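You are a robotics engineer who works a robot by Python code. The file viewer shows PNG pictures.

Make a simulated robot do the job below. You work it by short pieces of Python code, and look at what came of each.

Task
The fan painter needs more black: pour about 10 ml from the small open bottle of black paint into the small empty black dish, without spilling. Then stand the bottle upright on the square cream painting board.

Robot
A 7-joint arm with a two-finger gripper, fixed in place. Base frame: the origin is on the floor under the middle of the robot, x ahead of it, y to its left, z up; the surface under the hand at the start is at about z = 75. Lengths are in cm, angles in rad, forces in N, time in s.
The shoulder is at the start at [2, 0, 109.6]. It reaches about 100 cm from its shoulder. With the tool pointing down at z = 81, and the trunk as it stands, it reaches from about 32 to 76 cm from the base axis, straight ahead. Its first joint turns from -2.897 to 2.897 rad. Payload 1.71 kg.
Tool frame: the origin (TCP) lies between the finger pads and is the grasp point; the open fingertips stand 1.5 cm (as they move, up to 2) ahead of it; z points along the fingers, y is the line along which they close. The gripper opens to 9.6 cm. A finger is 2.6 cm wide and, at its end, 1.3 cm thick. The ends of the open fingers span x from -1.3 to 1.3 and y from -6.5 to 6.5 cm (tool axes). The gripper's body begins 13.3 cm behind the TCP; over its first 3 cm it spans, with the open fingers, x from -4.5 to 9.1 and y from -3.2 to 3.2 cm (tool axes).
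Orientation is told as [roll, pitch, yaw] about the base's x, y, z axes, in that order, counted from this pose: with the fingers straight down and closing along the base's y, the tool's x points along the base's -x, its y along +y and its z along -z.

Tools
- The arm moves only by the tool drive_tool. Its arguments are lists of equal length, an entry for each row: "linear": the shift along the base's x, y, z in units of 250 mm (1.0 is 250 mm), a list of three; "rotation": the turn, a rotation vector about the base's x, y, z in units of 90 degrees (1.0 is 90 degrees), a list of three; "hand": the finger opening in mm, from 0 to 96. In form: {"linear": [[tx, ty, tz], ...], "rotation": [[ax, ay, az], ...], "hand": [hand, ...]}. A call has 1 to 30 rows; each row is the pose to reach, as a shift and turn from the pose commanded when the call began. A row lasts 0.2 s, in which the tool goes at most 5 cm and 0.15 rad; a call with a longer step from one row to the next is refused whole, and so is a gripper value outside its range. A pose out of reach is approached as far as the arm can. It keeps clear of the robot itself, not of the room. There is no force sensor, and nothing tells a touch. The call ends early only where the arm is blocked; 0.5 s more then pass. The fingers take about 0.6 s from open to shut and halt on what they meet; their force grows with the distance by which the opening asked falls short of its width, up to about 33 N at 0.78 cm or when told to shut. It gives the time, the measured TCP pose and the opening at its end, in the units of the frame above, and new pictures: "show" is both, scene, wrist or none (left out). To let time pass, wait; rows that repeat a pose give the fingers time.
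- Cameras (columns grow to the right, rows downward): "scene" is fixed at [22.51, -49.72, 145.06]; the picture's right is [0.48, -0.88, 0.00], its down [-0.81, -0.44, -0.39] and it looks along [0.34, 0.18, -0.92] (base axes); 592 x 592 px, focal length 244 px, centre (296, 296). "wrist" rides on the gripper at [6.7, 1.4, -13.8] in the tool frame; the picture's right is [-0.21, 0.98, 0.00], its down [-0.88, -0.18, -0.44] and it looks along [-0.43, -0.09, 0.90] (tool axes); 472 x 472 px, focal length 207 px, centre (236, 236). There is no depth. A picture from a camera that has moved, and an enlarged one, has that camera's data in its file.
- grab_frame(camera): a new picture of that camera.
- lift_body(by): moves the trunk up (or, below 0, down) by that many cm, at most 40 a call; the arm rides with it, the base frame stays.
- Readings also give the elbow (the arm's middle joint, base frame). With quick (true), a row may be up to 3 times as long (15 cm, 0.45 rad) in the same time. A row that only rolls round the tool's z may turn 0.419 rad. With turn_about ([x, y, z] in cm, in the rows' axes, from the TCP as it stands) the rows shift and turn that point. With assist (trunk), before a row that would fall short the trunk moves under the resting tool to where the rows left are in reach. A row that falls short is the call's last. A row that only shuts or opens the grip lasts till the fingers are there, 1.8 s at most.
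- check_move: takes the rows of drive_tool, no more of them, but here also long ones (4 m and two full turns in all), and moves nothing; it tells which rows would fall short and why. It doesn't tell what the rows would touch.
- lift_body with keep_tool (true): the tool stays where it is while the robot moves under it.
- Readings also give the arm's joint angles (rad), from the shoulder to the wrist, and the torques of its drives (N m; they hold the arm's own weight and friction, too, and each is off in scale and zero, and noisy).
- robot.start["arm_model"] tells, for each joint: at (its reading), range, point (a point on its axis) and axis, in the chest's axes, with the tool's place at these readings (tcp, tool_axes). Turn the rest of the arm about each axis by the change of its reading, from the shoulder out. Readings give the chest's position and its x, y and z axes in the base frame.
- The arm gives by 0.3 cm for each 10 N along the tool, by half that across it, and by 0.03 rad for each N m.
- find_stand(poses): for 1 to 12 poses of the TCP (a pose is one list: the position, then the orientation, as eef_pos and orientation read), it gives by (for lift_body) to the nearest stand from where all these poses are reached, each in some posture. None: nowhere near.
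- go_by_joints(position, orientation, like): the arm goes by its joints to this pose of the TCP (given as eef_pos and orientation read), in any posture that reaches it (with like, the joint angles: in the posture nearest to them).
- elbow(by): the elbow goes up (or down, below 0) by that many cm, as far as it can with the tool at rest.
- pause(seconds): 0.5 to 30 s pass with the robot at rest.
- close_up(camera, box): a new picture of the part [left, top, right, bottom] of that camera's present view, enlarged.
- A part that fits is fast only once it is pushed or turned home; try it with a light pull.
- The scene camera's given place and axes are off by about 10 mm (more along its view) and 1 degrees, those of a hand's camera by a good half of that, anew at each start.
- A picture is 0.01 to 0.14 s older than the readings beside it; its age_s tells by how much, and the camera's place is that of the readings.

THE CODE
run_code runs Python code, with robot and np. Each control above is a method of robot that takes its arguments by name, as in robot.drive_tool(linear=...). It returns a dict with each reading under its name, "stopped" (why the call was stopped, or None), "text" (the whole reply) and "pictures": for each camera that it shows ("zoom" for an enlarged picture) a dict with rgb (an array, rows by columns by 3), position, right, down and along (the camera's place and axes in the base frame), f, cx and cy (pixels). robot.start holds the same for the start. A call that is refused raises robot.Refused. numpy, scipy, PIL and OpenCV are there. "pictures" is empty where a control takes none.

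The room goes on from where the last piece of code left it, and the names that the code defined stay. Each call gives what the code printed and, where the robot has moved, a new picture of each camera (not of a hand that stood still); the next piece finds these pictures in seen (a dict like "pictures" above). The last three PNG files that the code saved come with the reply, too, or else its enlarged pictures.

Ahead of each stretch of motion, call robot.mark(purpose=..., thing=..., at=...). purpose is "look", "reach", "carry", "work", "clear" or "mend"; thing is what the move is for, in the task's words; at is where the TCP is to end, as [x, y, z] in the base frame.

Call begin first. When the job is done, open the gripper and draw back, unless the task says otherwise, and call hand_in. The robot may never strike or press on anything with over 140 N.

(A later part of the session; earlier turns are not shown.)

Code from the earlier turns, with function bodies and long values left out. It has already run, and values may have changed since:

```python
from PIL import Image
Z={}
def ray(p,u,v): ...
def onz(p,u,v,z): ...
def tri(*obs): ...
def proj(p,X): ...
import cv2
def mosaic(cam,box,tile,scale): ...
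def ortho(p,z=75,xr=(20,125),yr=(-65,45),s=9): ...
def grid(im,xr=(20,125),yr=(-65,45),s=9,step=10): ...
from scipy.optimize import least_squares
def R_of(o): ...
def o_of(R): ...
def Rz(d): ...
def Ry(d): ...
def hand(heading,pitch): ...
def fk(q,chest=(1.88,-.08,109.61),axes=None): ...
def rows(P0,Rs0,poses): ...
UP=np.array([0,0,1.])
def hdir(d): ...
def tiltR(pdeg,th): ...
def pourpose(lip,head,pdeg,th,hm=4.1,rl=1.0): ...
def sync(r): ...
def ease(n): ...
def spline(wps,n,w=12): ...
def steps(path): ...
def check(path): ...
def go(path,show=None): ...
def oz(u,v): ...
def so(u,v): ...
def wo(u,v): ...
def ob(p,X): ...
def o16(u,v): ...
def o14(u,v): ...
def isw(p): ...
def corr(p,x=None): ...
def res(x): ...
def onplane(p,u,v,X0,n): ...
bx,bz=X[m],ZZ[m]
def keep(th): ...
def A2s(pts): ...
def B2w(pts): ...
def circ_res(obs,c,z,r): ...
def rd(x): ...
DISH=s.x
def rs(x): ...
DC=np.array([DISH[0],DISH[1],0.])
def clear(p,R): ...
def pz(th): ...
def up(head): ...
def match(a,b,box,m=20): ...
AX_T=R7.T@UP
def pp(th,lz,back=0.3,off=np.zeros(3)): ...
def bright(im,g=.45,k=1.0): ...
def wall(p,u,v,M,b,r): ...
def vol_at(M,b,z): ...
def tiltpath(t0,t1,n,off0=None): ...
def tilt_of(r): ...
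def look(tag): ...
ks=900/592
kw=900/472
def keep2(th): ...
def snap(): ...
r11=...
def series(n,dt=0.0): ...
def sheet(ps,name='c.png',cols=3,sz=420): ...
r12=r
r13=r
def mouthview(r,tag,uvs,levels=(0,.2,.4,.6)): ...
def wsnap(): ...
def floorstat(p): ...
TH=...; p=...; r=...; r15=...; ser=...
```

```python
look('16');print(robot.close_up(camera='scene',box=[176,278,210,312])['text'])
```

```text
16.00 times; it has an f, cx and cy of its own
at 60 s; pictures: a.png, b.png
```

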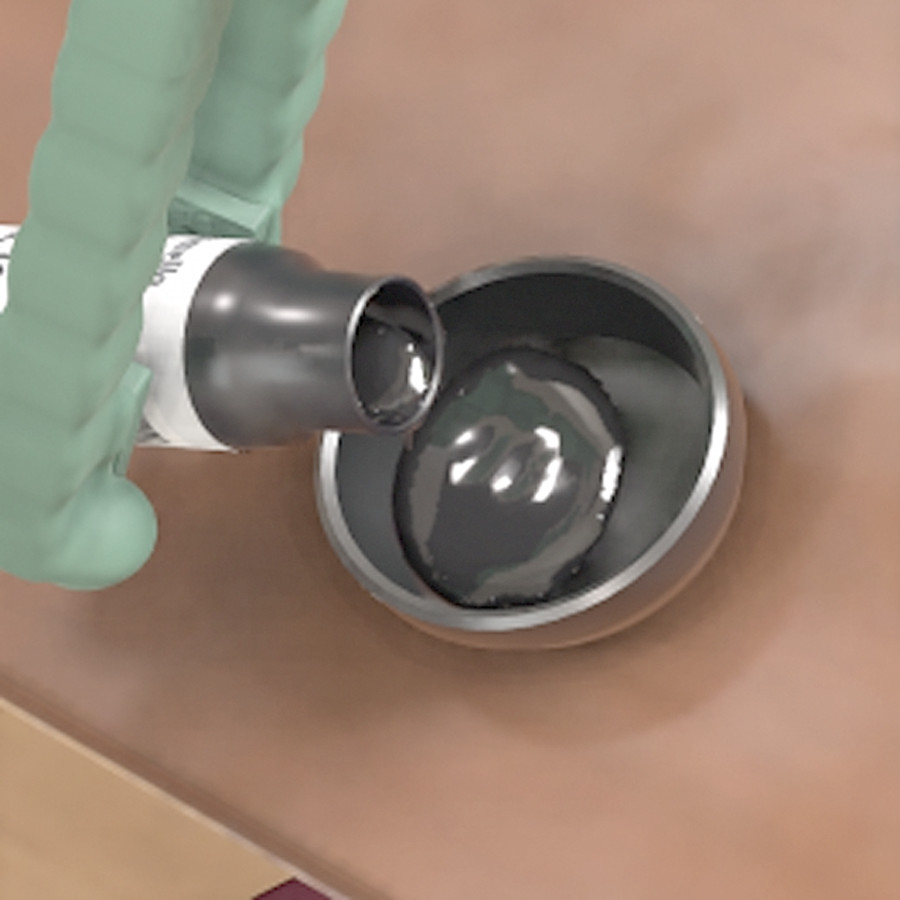

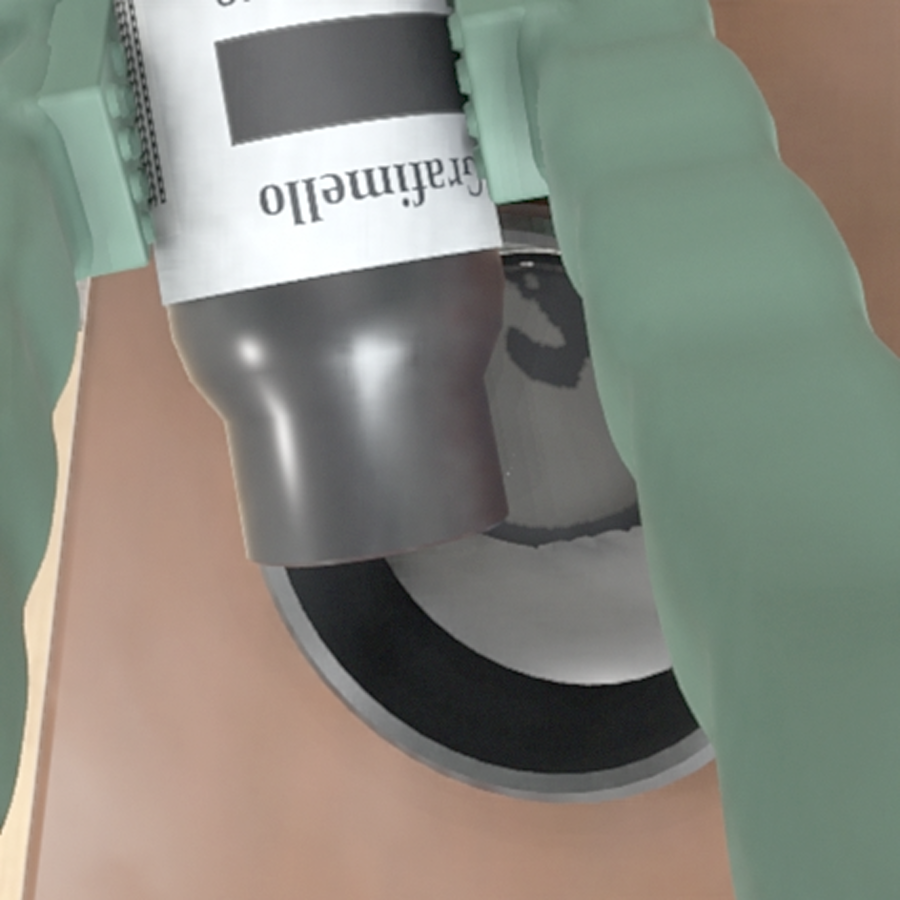

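```python
look('17')
ws=corr(Z['s17']);ww=corr(Z['w17'])
def topview(p,z,s=110,half=3.4,g=.55):
    xs=DC[0]+np.arange(half,-half,-1/s);ys=DC[1]+np.arange(half,-half,-1/s)
    X,Y=np.meshgrid(xs,ys,indexing='ij');uv=proj(p,np.stack([X,Y,np.full_like(X,z)],-1)).astype(np.float32)
    im=bright(cv2.remap(p['rgb'],uv[...,0]-.5,uv[...,1]-.5,cv2.INTER_CUBIC),g).copy()
    c=int(half*s)
    for k_ in range(-3,4):
        for j_ in range(-3,4): cv2.circle(im,(c+k_*s,c+j_*s),2,(255,255,0),-1)
    return im
Image.fromarray(np.hstack([topview(ws,75.3),topview(ww,75.3)])).save('c.png')
# rim and floor edge from the near wrist view
rimw=[(Z['w16'],u/kw,v/kw) for u,v in((287,570),(330,650),(400,720),(480,760),(570,773),(650,755),(697,727))]
flow=[(Z['w16'],u/kw,v/kw) for u,v in((386,560),(430,615),(500,664),(590,685),(670,668))]
print(np.round(circ_res(rimw,DC[:2],DISH[2],DISH[3]),2),np.round(circ_res(flow,DC[:2],DISH[4],DISH[5]),2))
```

```text
[ 0.05 -0.02 -0.08 -0.15 -0.19 -0.22 -0.23] [-0.01 -0.08 -0.14 -0.18 -0.21]
at 63 s; pictures: a.png, b.png, c.png
```

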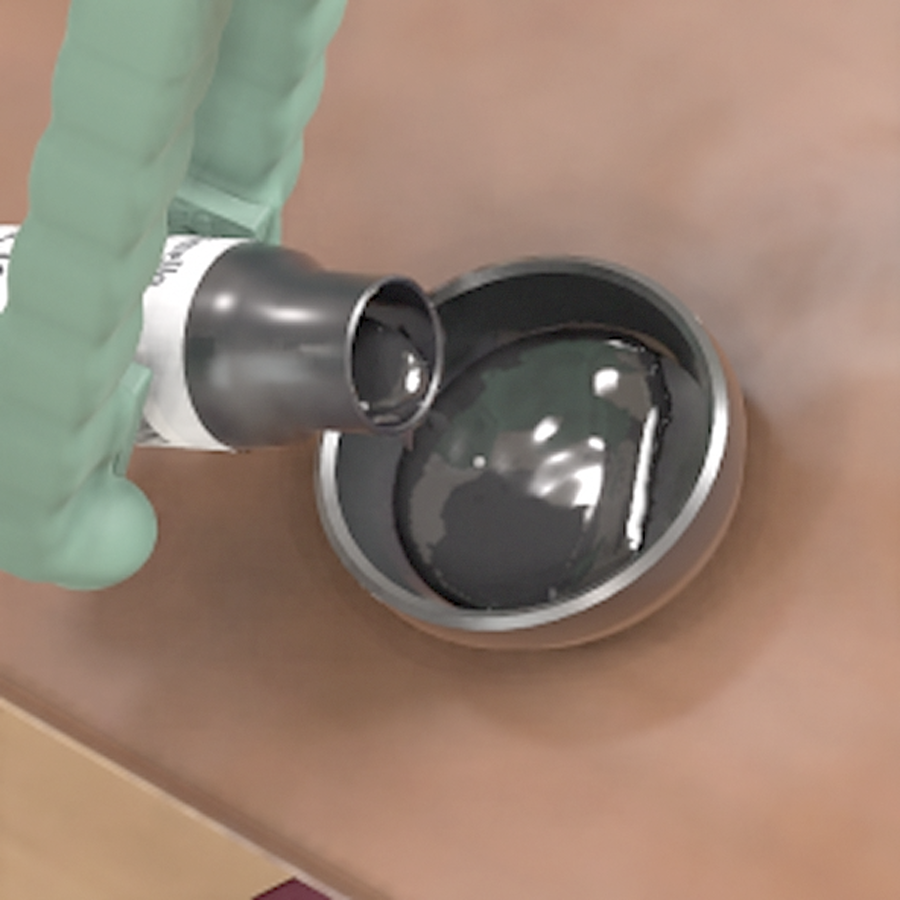

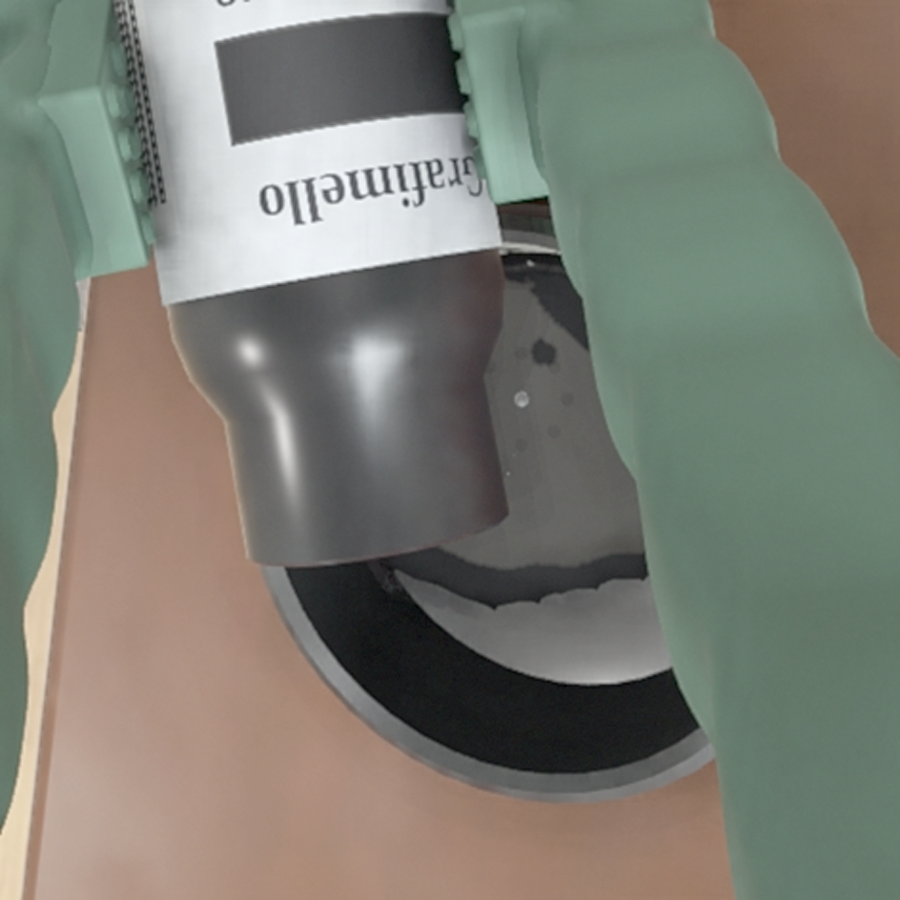

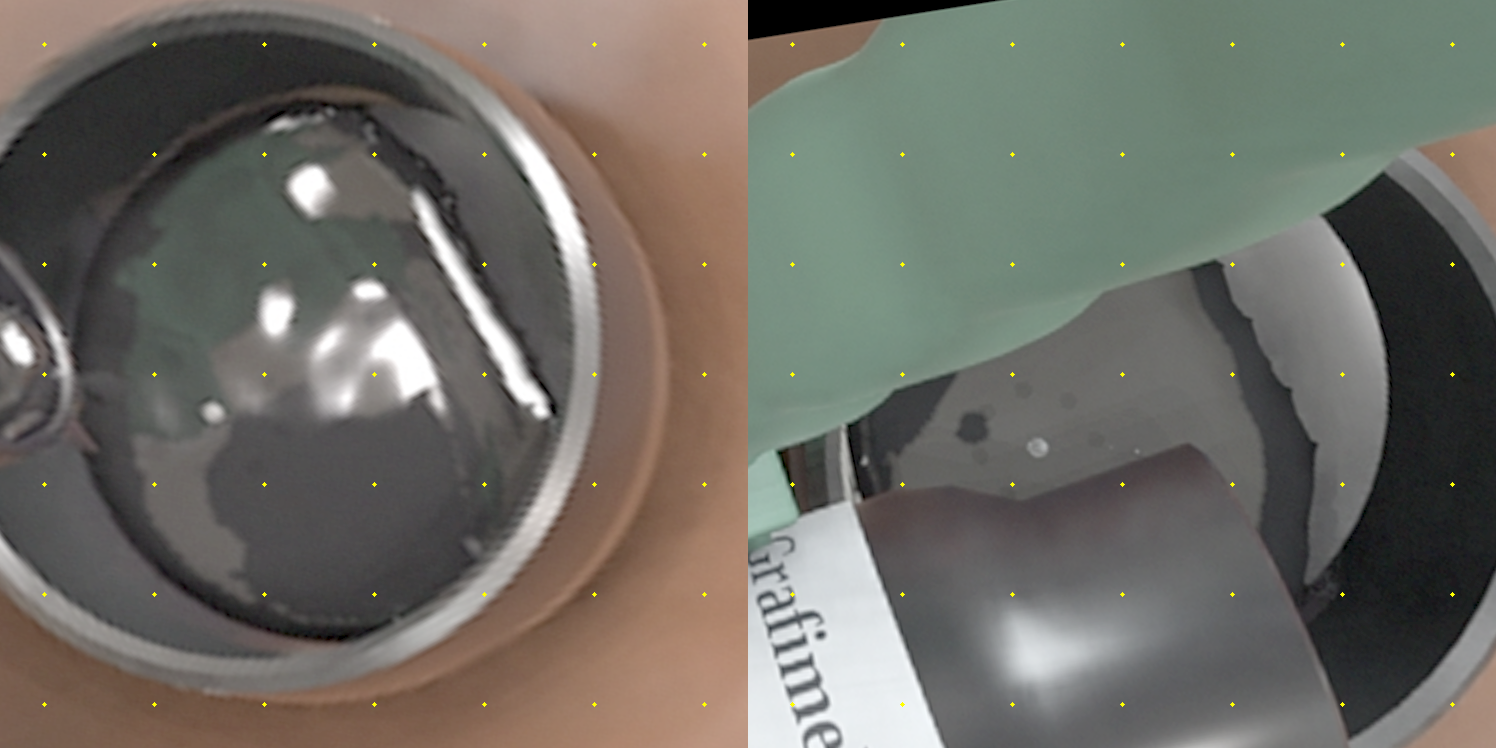

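```python
def shifted(p,t):
    q=corr(p);q['position']=q['position']+t;return q
def cres(p,pts,z,r): return [np.hypot(*(onz(p,u/kw,v/kw,z)[:2]-DC[:2]))-r for u,v in pts]
rimp=((287,570),(330,650),(400,720),(480,760),(570,773),(650,755),(697,727),(505,246),(555,249))
flop=((386,560),(430,615),(500,664),(590,685),(670,668))
f=lambda t:np.r_[cres(shifted(Z['w17'],t),rimp,DISH[2],2.8),cres(shifted(Z['w17'],t),flop,DISH[4],DISH[5]),t[2]*.1]
s=least_squares(f,[0,0,0]);TW=s.x;print(TW.round(2),s.fun.round(2))
ww=shifted(Z['w17'],TW);ws=corr(Z['s17'])
print('bubble',tri((ws,480/ks,461/ks),(ww,521/kw,399/kw)))
for z in (75.1,75.3,75.5):
    print(z,[onz(ww,u/kw,v/kw,z)[:2].round(2) for u,v in((497,608),(560,592),(645,578))],[onz(ws,u/ks,v/ks,z)[:2].round(2) for u,v in((672,400),(665,440),(655,490),(645,535))])
for uv in((560,326),(500,345),(455,380),(395,490),(405,550),(440,595)):
    o,d=ray(ws,uv[0]/ks,uv[1]/ks)
    zs=np.arange(75,77,.01);pts=o+d*((zs-o[2])/d[2])[:,None];rr=np.hypot(*(pts[:,:2]-DC[:2]).T)
    i=np.argmin(abs(rr-np.interp(zs,[75.1,DISH[4],DISH[2]],[2.0,DISH[5],2.8])));print(uv,pts[i].round(2))
look('18')
```

```text
[ 0.16 -0.1   0.09] [ 0.01  0.01  0.02  0.01  0.01 -0.   -0.01 -0.03  0.02 -0.02 -0.03 -0.01
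  0.   -0.    0.01]
bubble (array([32.38, -6.95, 76.11]), [0.08, 0.08])
75.1 [array([32.24, -9.84]), array([32.95, -9.42]), array([33.89, -8.97])] [array([34.71, -8.28]), array([34.11, -8.6 ]), array([33.36, -8.98]), array([32.68, -9.31])]
75.3 [array([32.3 , -9.75]), array([33.  , -9.34]), array([33.92, -8.89])] [array([34.68, -8.4 ]), array([34.08, -8.72]), array([33.33, -9.1 ]), array([32.65, -9.43])]
75.5 [array([32.35, -9.66]), array([33.05, -9.25]), array([33.96, -8.81])] [array([34.64, -8.52]), array([34.04, -8.84]), array([33.3 , -9.22]), array([32.62, -9.54])]
(560, 326) [34.78 -6.36 75.75]
(500, 345) [34.08 -5.73 75.74]
(455, 380) [33.29 -5.42 75.65]
(395, 490) [31.37 -5.79 75.68]
(405, 550) [30.66 -6.53 75.64]
(440, 595) [30.34 -7.4  75.53]
at 66 s; pictures: a.png, b.png
```

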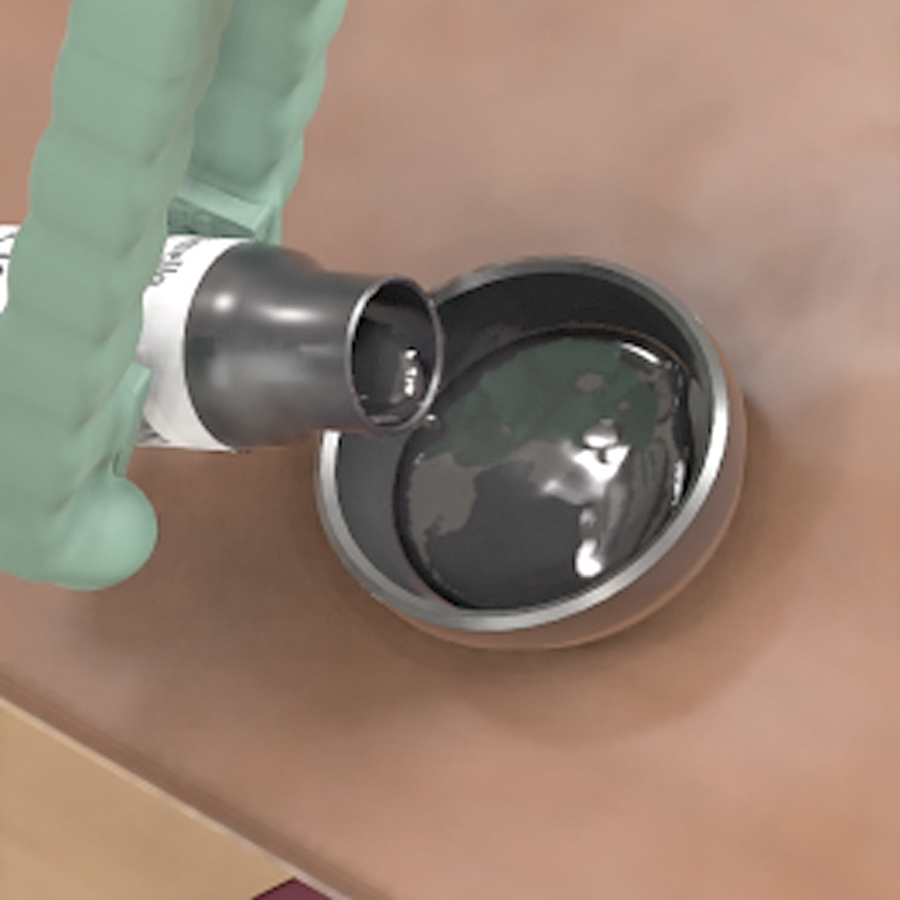

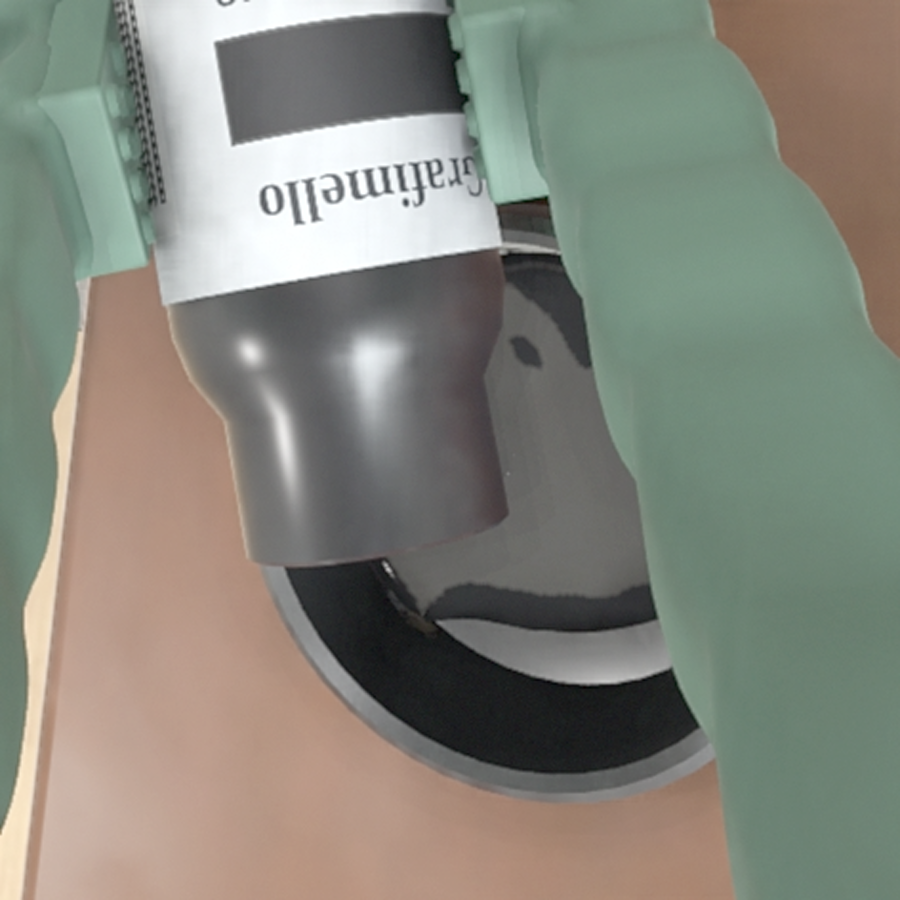

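```python
look('19')
def neckimg(p,r,M,levels=(0,.2,.4,.6),draw=True):
    ws=corr(p);b=R_of(r['orientation'])@AX_T
    c=proj(ws,M);S=1/6*(p['f']/3276)
    T=np.array([[S,0,c[0]-300*S],[0,S,c[1]-300*S]]);T[:,2]-=.5
    im=cv2.warpAffine(bright(p['rgb'],.45,1.6),T,(600,600),flags=cv2.INTER_CUBIC|cv2.WARP_INVERSE_MAP)
    n=np.cross(np.cross(b,-UP),b);n/=np.linalg.norm(n);sd=np.cross(b,n);lipz=(M+1.06*n)[2]
    for dz,col in zip(levels,((255,0,0),(255,255,0),(0,255,0),(0,255,255))):
        for a in np.linspace(-np.pi/2,np.pi/2,260):
            X=M+1.06*(np.cos(a)*n+np.sin(a)*sd);t=(lipz+dz-X[2])/b[2]
            if -1.2<t<=0:
                u=(proj(ws,X+t*b)-c)/S+300;cv2.circle(im,(int(u[0]),int(u[1])),1,col,-1)
    print(round(tilt_of(r),1),[round(float(vol_at(M,b,lipz+dz)),1) for dz in levels])
    return im[50:550,50:550]
ims=[]
for tag,rr,uv in(('11',r11,(369,343)),('12',r12,(383,344)),('14',r13,(392,349)),('17',r15,(396,355)),('18',r15,(396,355)),('19',r15,(396,355))):
    M,e=tri((corr(Z['s'+tag]),uv[0]/ks,uv[1]/ks),(corr(Z['w'+tag]),380/kw,535/kw));M=onz(corr(Z['s'+tag]),uv[0]/ks,uv[1]/ks,M[2])
    ims.append(neckimg(Z['s'+tag],rr,M))
Image.fromarray(np.vstack([np.hstack(ims[:3]),np.hstack(ims[3:])])).save('c.png')
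print('first puddle',tri((corr(ser[1]),238*592/500,268*592/500),(shifted(ser[0],TW),296*472/500,208*472/500)))
print('puddle 15',tri((corr(Z['s15']),494/ks,482/ks),(shifted(Z['w15'],TW),530/kw,372/kw)))
```

```text
76.7 [18.7, 22.4, 26.2, 29.8]
79.3 [15.3, 19.0, 22.8, 26.7]
82.2 [11.5, 15.1, 18.9, 22.8]
83.8 [9.4, 12.9, 16.6, 20.5]
83.8 [9.4, 12.9, 16.6, 20.5]
83.8 [9.4, 12.9, 16.6, 20.5]
first puddle (array([32.33, -6.86, 75.43]), [0.04, 0.04])
puddle 15 (array([32.28, -6.86, 75.35]), [0.03, 0.03])
at 68 s; pictures: a.png, b.png, c.png
```

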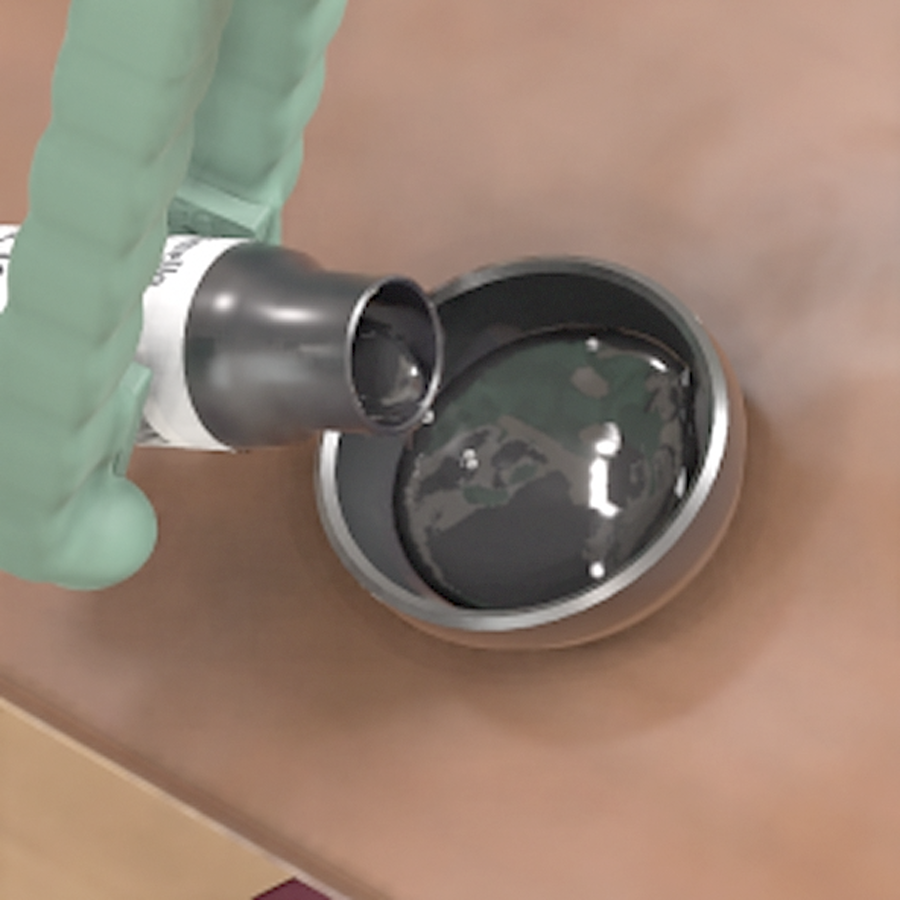

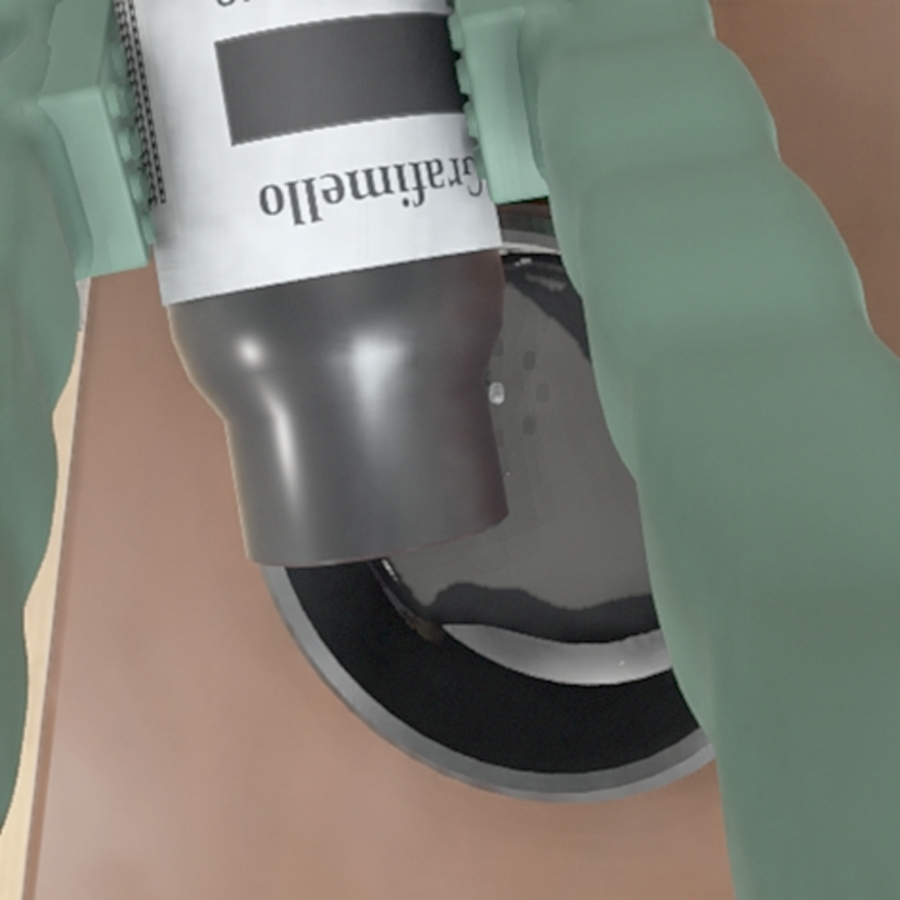

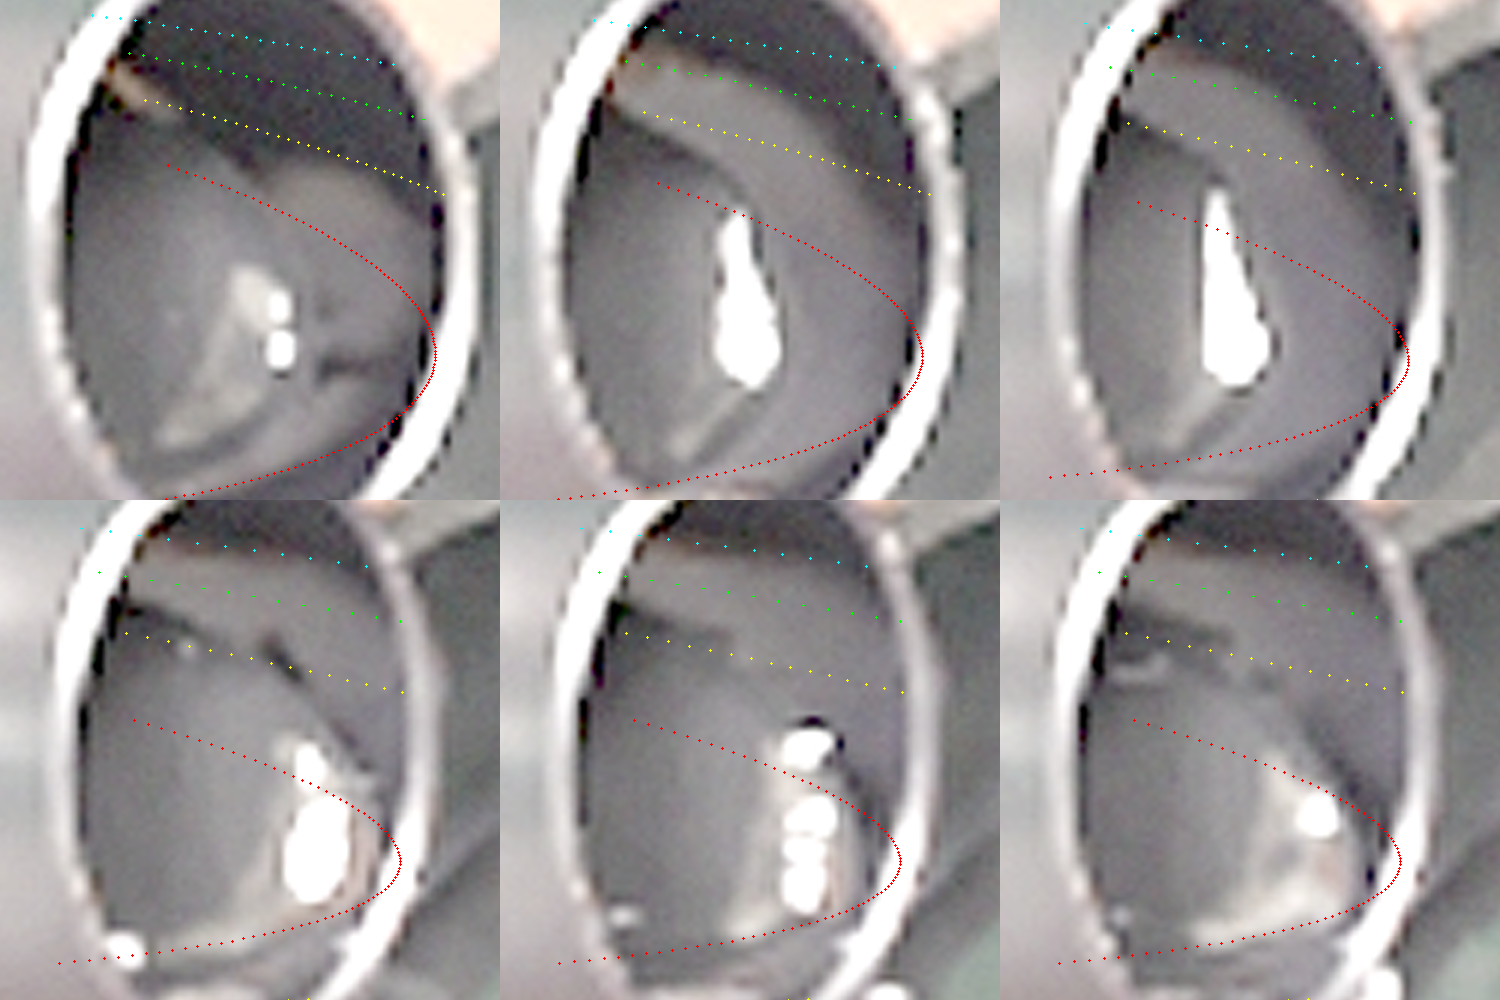

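```python
def vhead(th,hd):
    t=np.radians(th);return ((bz-7.5)*np.cos(t)-(bx-1.06)*np.sin(t)<hd).sum()*.04**3
print([(t,round(float(vhead(t,.3)),1)) for t in (83.8,85,86,87,88,89)])
path=tiltpath(TH,87,6)
robot.mark(purpose='work',thing='pour black paint into the small black dish',at=[float(v) for v in path[-1][0]])
r=go(path);TH=87;r20=r;print(tilt_of(r))
ser=series(4,.5);sheet(ser,cols=2,sz=500);look('20')
```

```text
[(83.8, 14.8), (85, 13.2), (86, 11.9), (87, 10.6), (88, 9.4), (89, 8.2)]
t 69.3 stopped None pos [30.91, -3.29, 79.38] err [-0.07  0.09 -0.08] [-0.12 -0.25  0.11] w 2.81 q [-0.403, 0.827, -0.922, 2.187, 0.724, 1.253, 0.22]
86.79981736374766
at 73 s; pictures: scene, wrist, c.png, a.png, b.png
```

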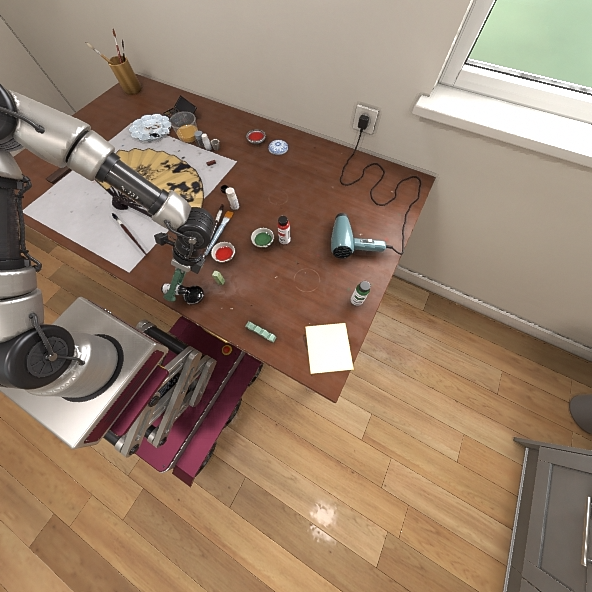

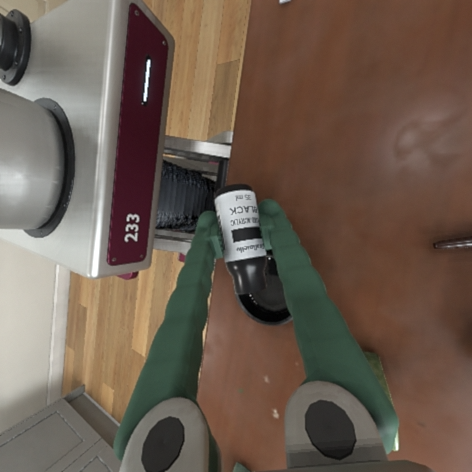

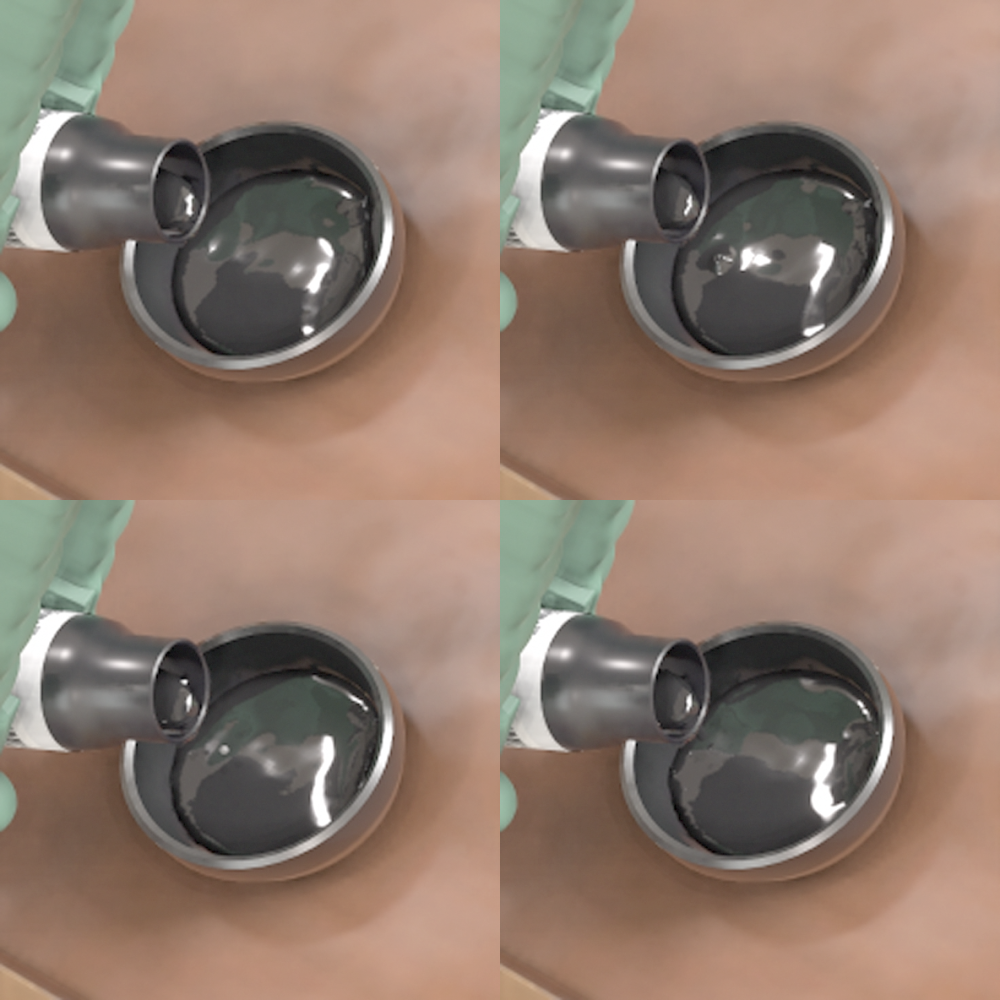

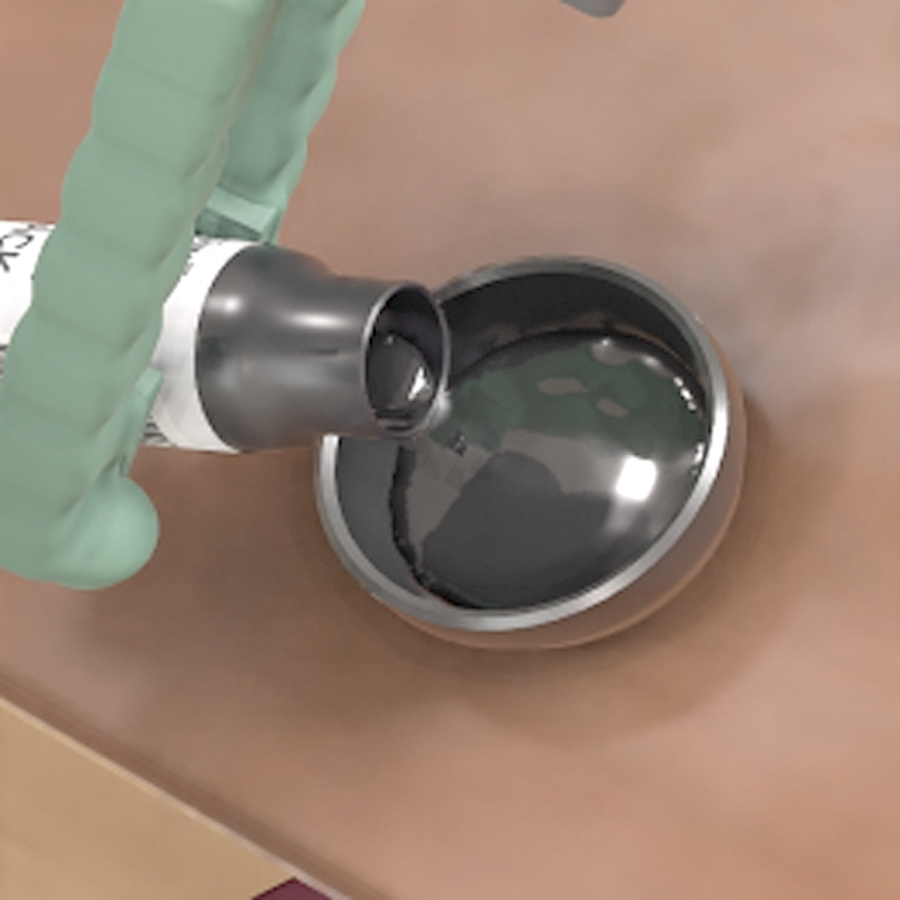

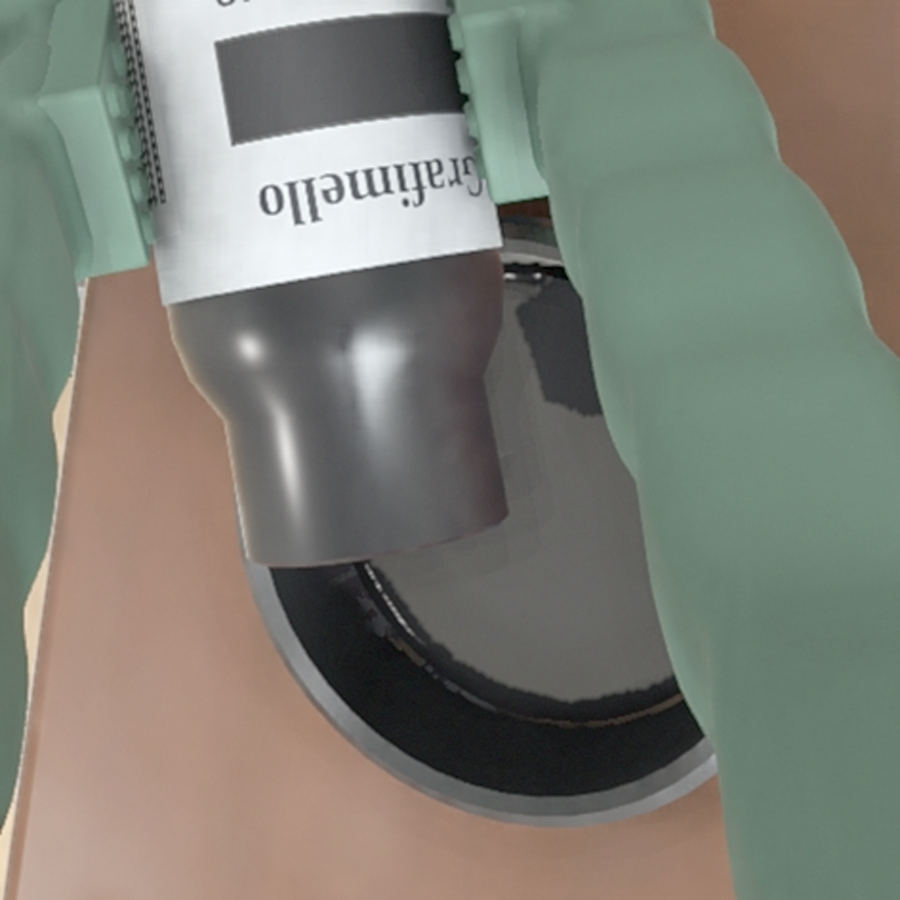

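```python
def wallz(p,u,v):
    o,d=ray(p,u,v)
    zs=np.arange(75.3,77,.005);pts=o+d*((zs-o[2])/d[2])[:,None];rr=np.hypot(*(pts[:,:2]-DC[:2]).T)
    i=np.argmin(abs(rr-np.interp(zs,[75.3,DISH[4],DISH[2]],[2.0,DISH[5],2.8])));return round(float(zs[i]),2)
def dvol(z):
    zs=np.arange(75.3,z,.002);return float((np.pi*np.interp(zs,[75.3,DISH[4],DISH[2]],[2.0,DISH[5],2.8])**2).sum()*.002)
print([(z,round(dvol(z),1)) for z in (75.6,75.7,75.8,75.85,75.9,76.0)])
rimp=((271,570),(305,650),(380,735),(470,783),(560,797),(640,780),(705,738),(507,263),(560,267))
f=lambda t:np.r_[cres(shifted(Z['w20'],t),rimp,DISH[2],2.8),(t-TW)*.15]
s=least_squares(f,TW);TW2=s.x;print(TW2.round(2),s.fun.round(2))
ww=shifted(Z['w20'],TW2)
print('wrist line',[wallz(ww,u/kw,v/kw) for u,v in((590,724),(520,715),(680,700),(640,716),(450,683))])
print('wrist inner',[wallz(ww,u/kw,v/kw) for u,v in((590,702),(520,692),(670,680),(450,655))])
look('21')
def unwrap(p,a0,a1,s=300):
    A=np.radians(np.linspace(a0,a1,900));zs=np.arange(77.2,75.1,-1/s)
    Zs,AA=np.meshgrid(zs,A,indexing='ij');rr=DISH[5]+(Zs-DISH[4])*(2.8-DISH[5])/(DISH[2]-DISH[4])
    uv=proj(p,np.stack([DC[0]+rr*np.cos(AA),DC[1]+rr*np.sin(AA),Zs],-1)).astype(np.float32)
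    im=bright(cv2.remap(p['rgb'],uv[...,0]-.5,uv[...,1]-.5,cv2.INTER_CUBIC),.5,1.4).copy()
    for z in (75.5,75.75,76,76.25,77.05):
        v=int((77.2-z)*s);im[v,::12]=(255,255,0);cv2.putText(im,str(z),(2,v-2),0,.45,(255,255,0),1)
    return im
Image.fromarray(np.vstack([unwrap(corr(Z['s21']),0,170),unwrap(shifted(Z['w21'],TW2),-170,-40)])).save('c.png')
```

```text
[(75.6, 5.0), (75.7, 7.0), (75.8, 9.0), (75.85, 10.0), (75.9, 11.0), (76.0, 13.1)]
[ 0.17 -0.03  0.2 ] [ 0.01  0.   -0.   -0.02 -0.    0.    0.01 -0.04  0.02  0.    0.01  0.02]
wrist line [75.71, 75.68, 75.81, 75.74, 75.69]
wrist inner [75.45, 75.45, 75.46, 75.45]
at 76 s; pictures: a.png, b.png, c.png
```

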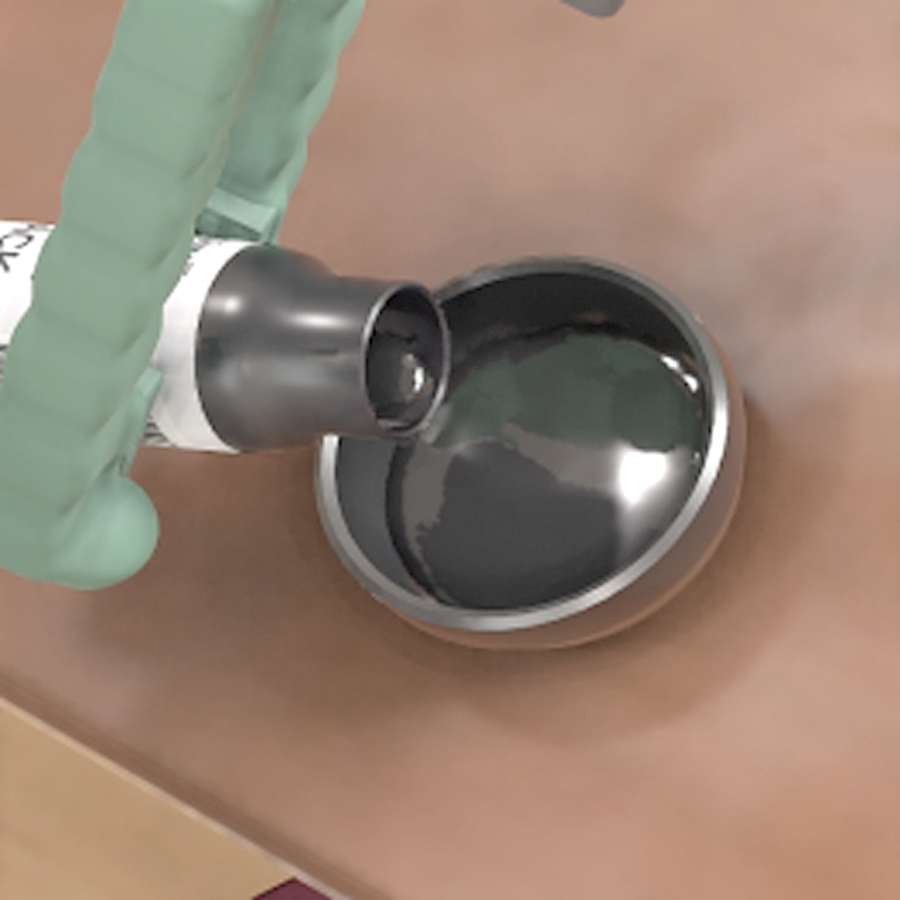

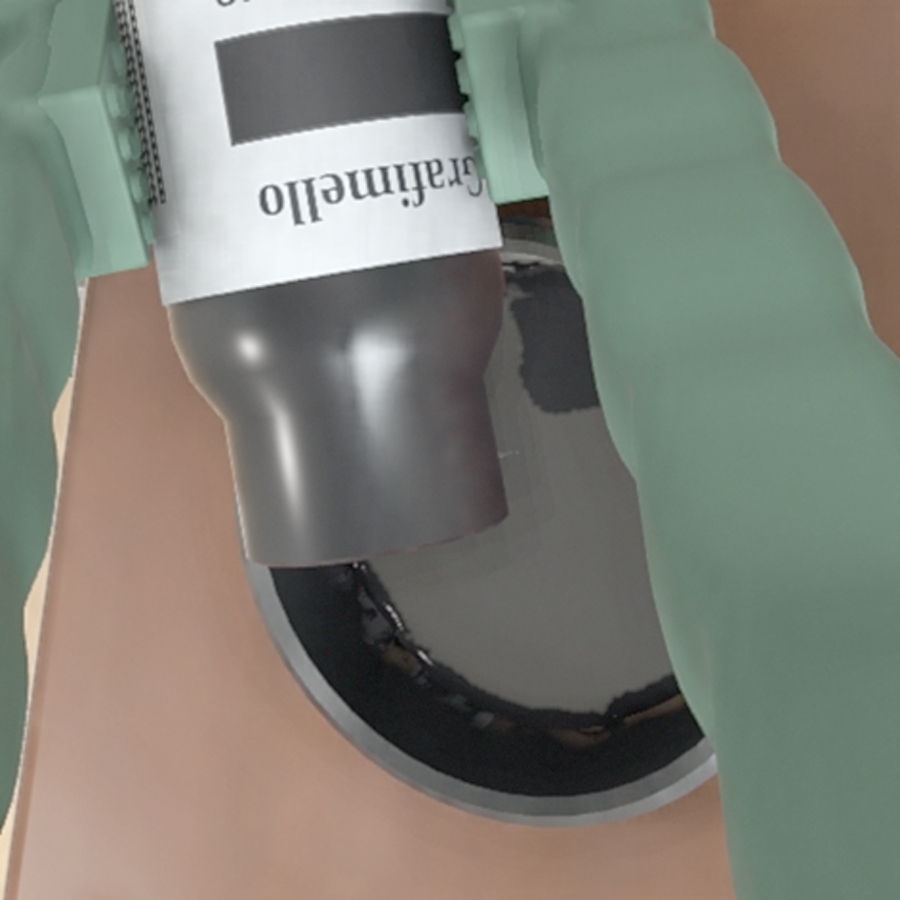

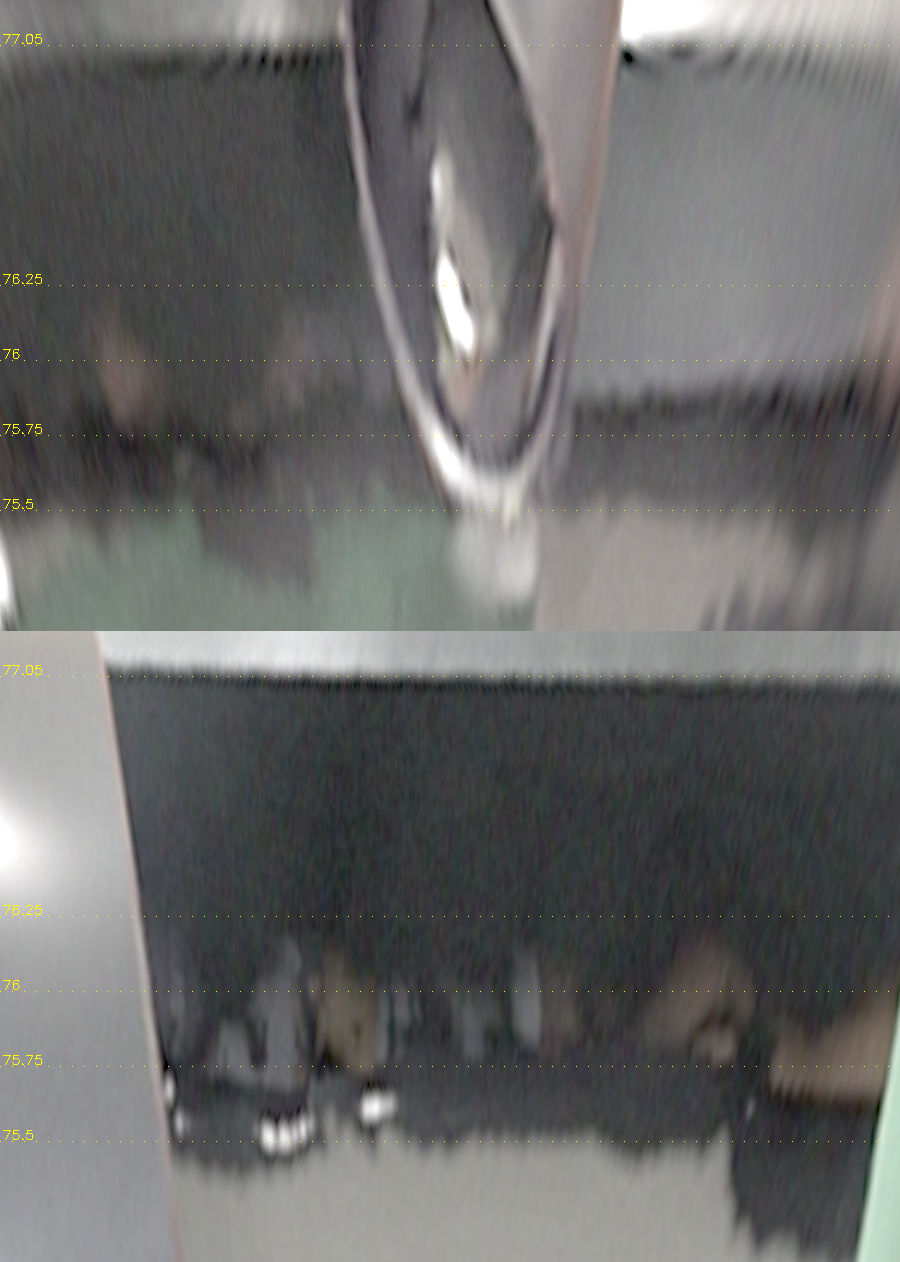

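```python
look('22')
Image.fromarray(np.vstack([unwrap(corr(Z['s22']),0,170),unwrap(shifted(Z['w22'],TW2),-170,-40)])).save('c.png')
```

```text
at 79 s; pictures: a.png, b.png, c.png
```

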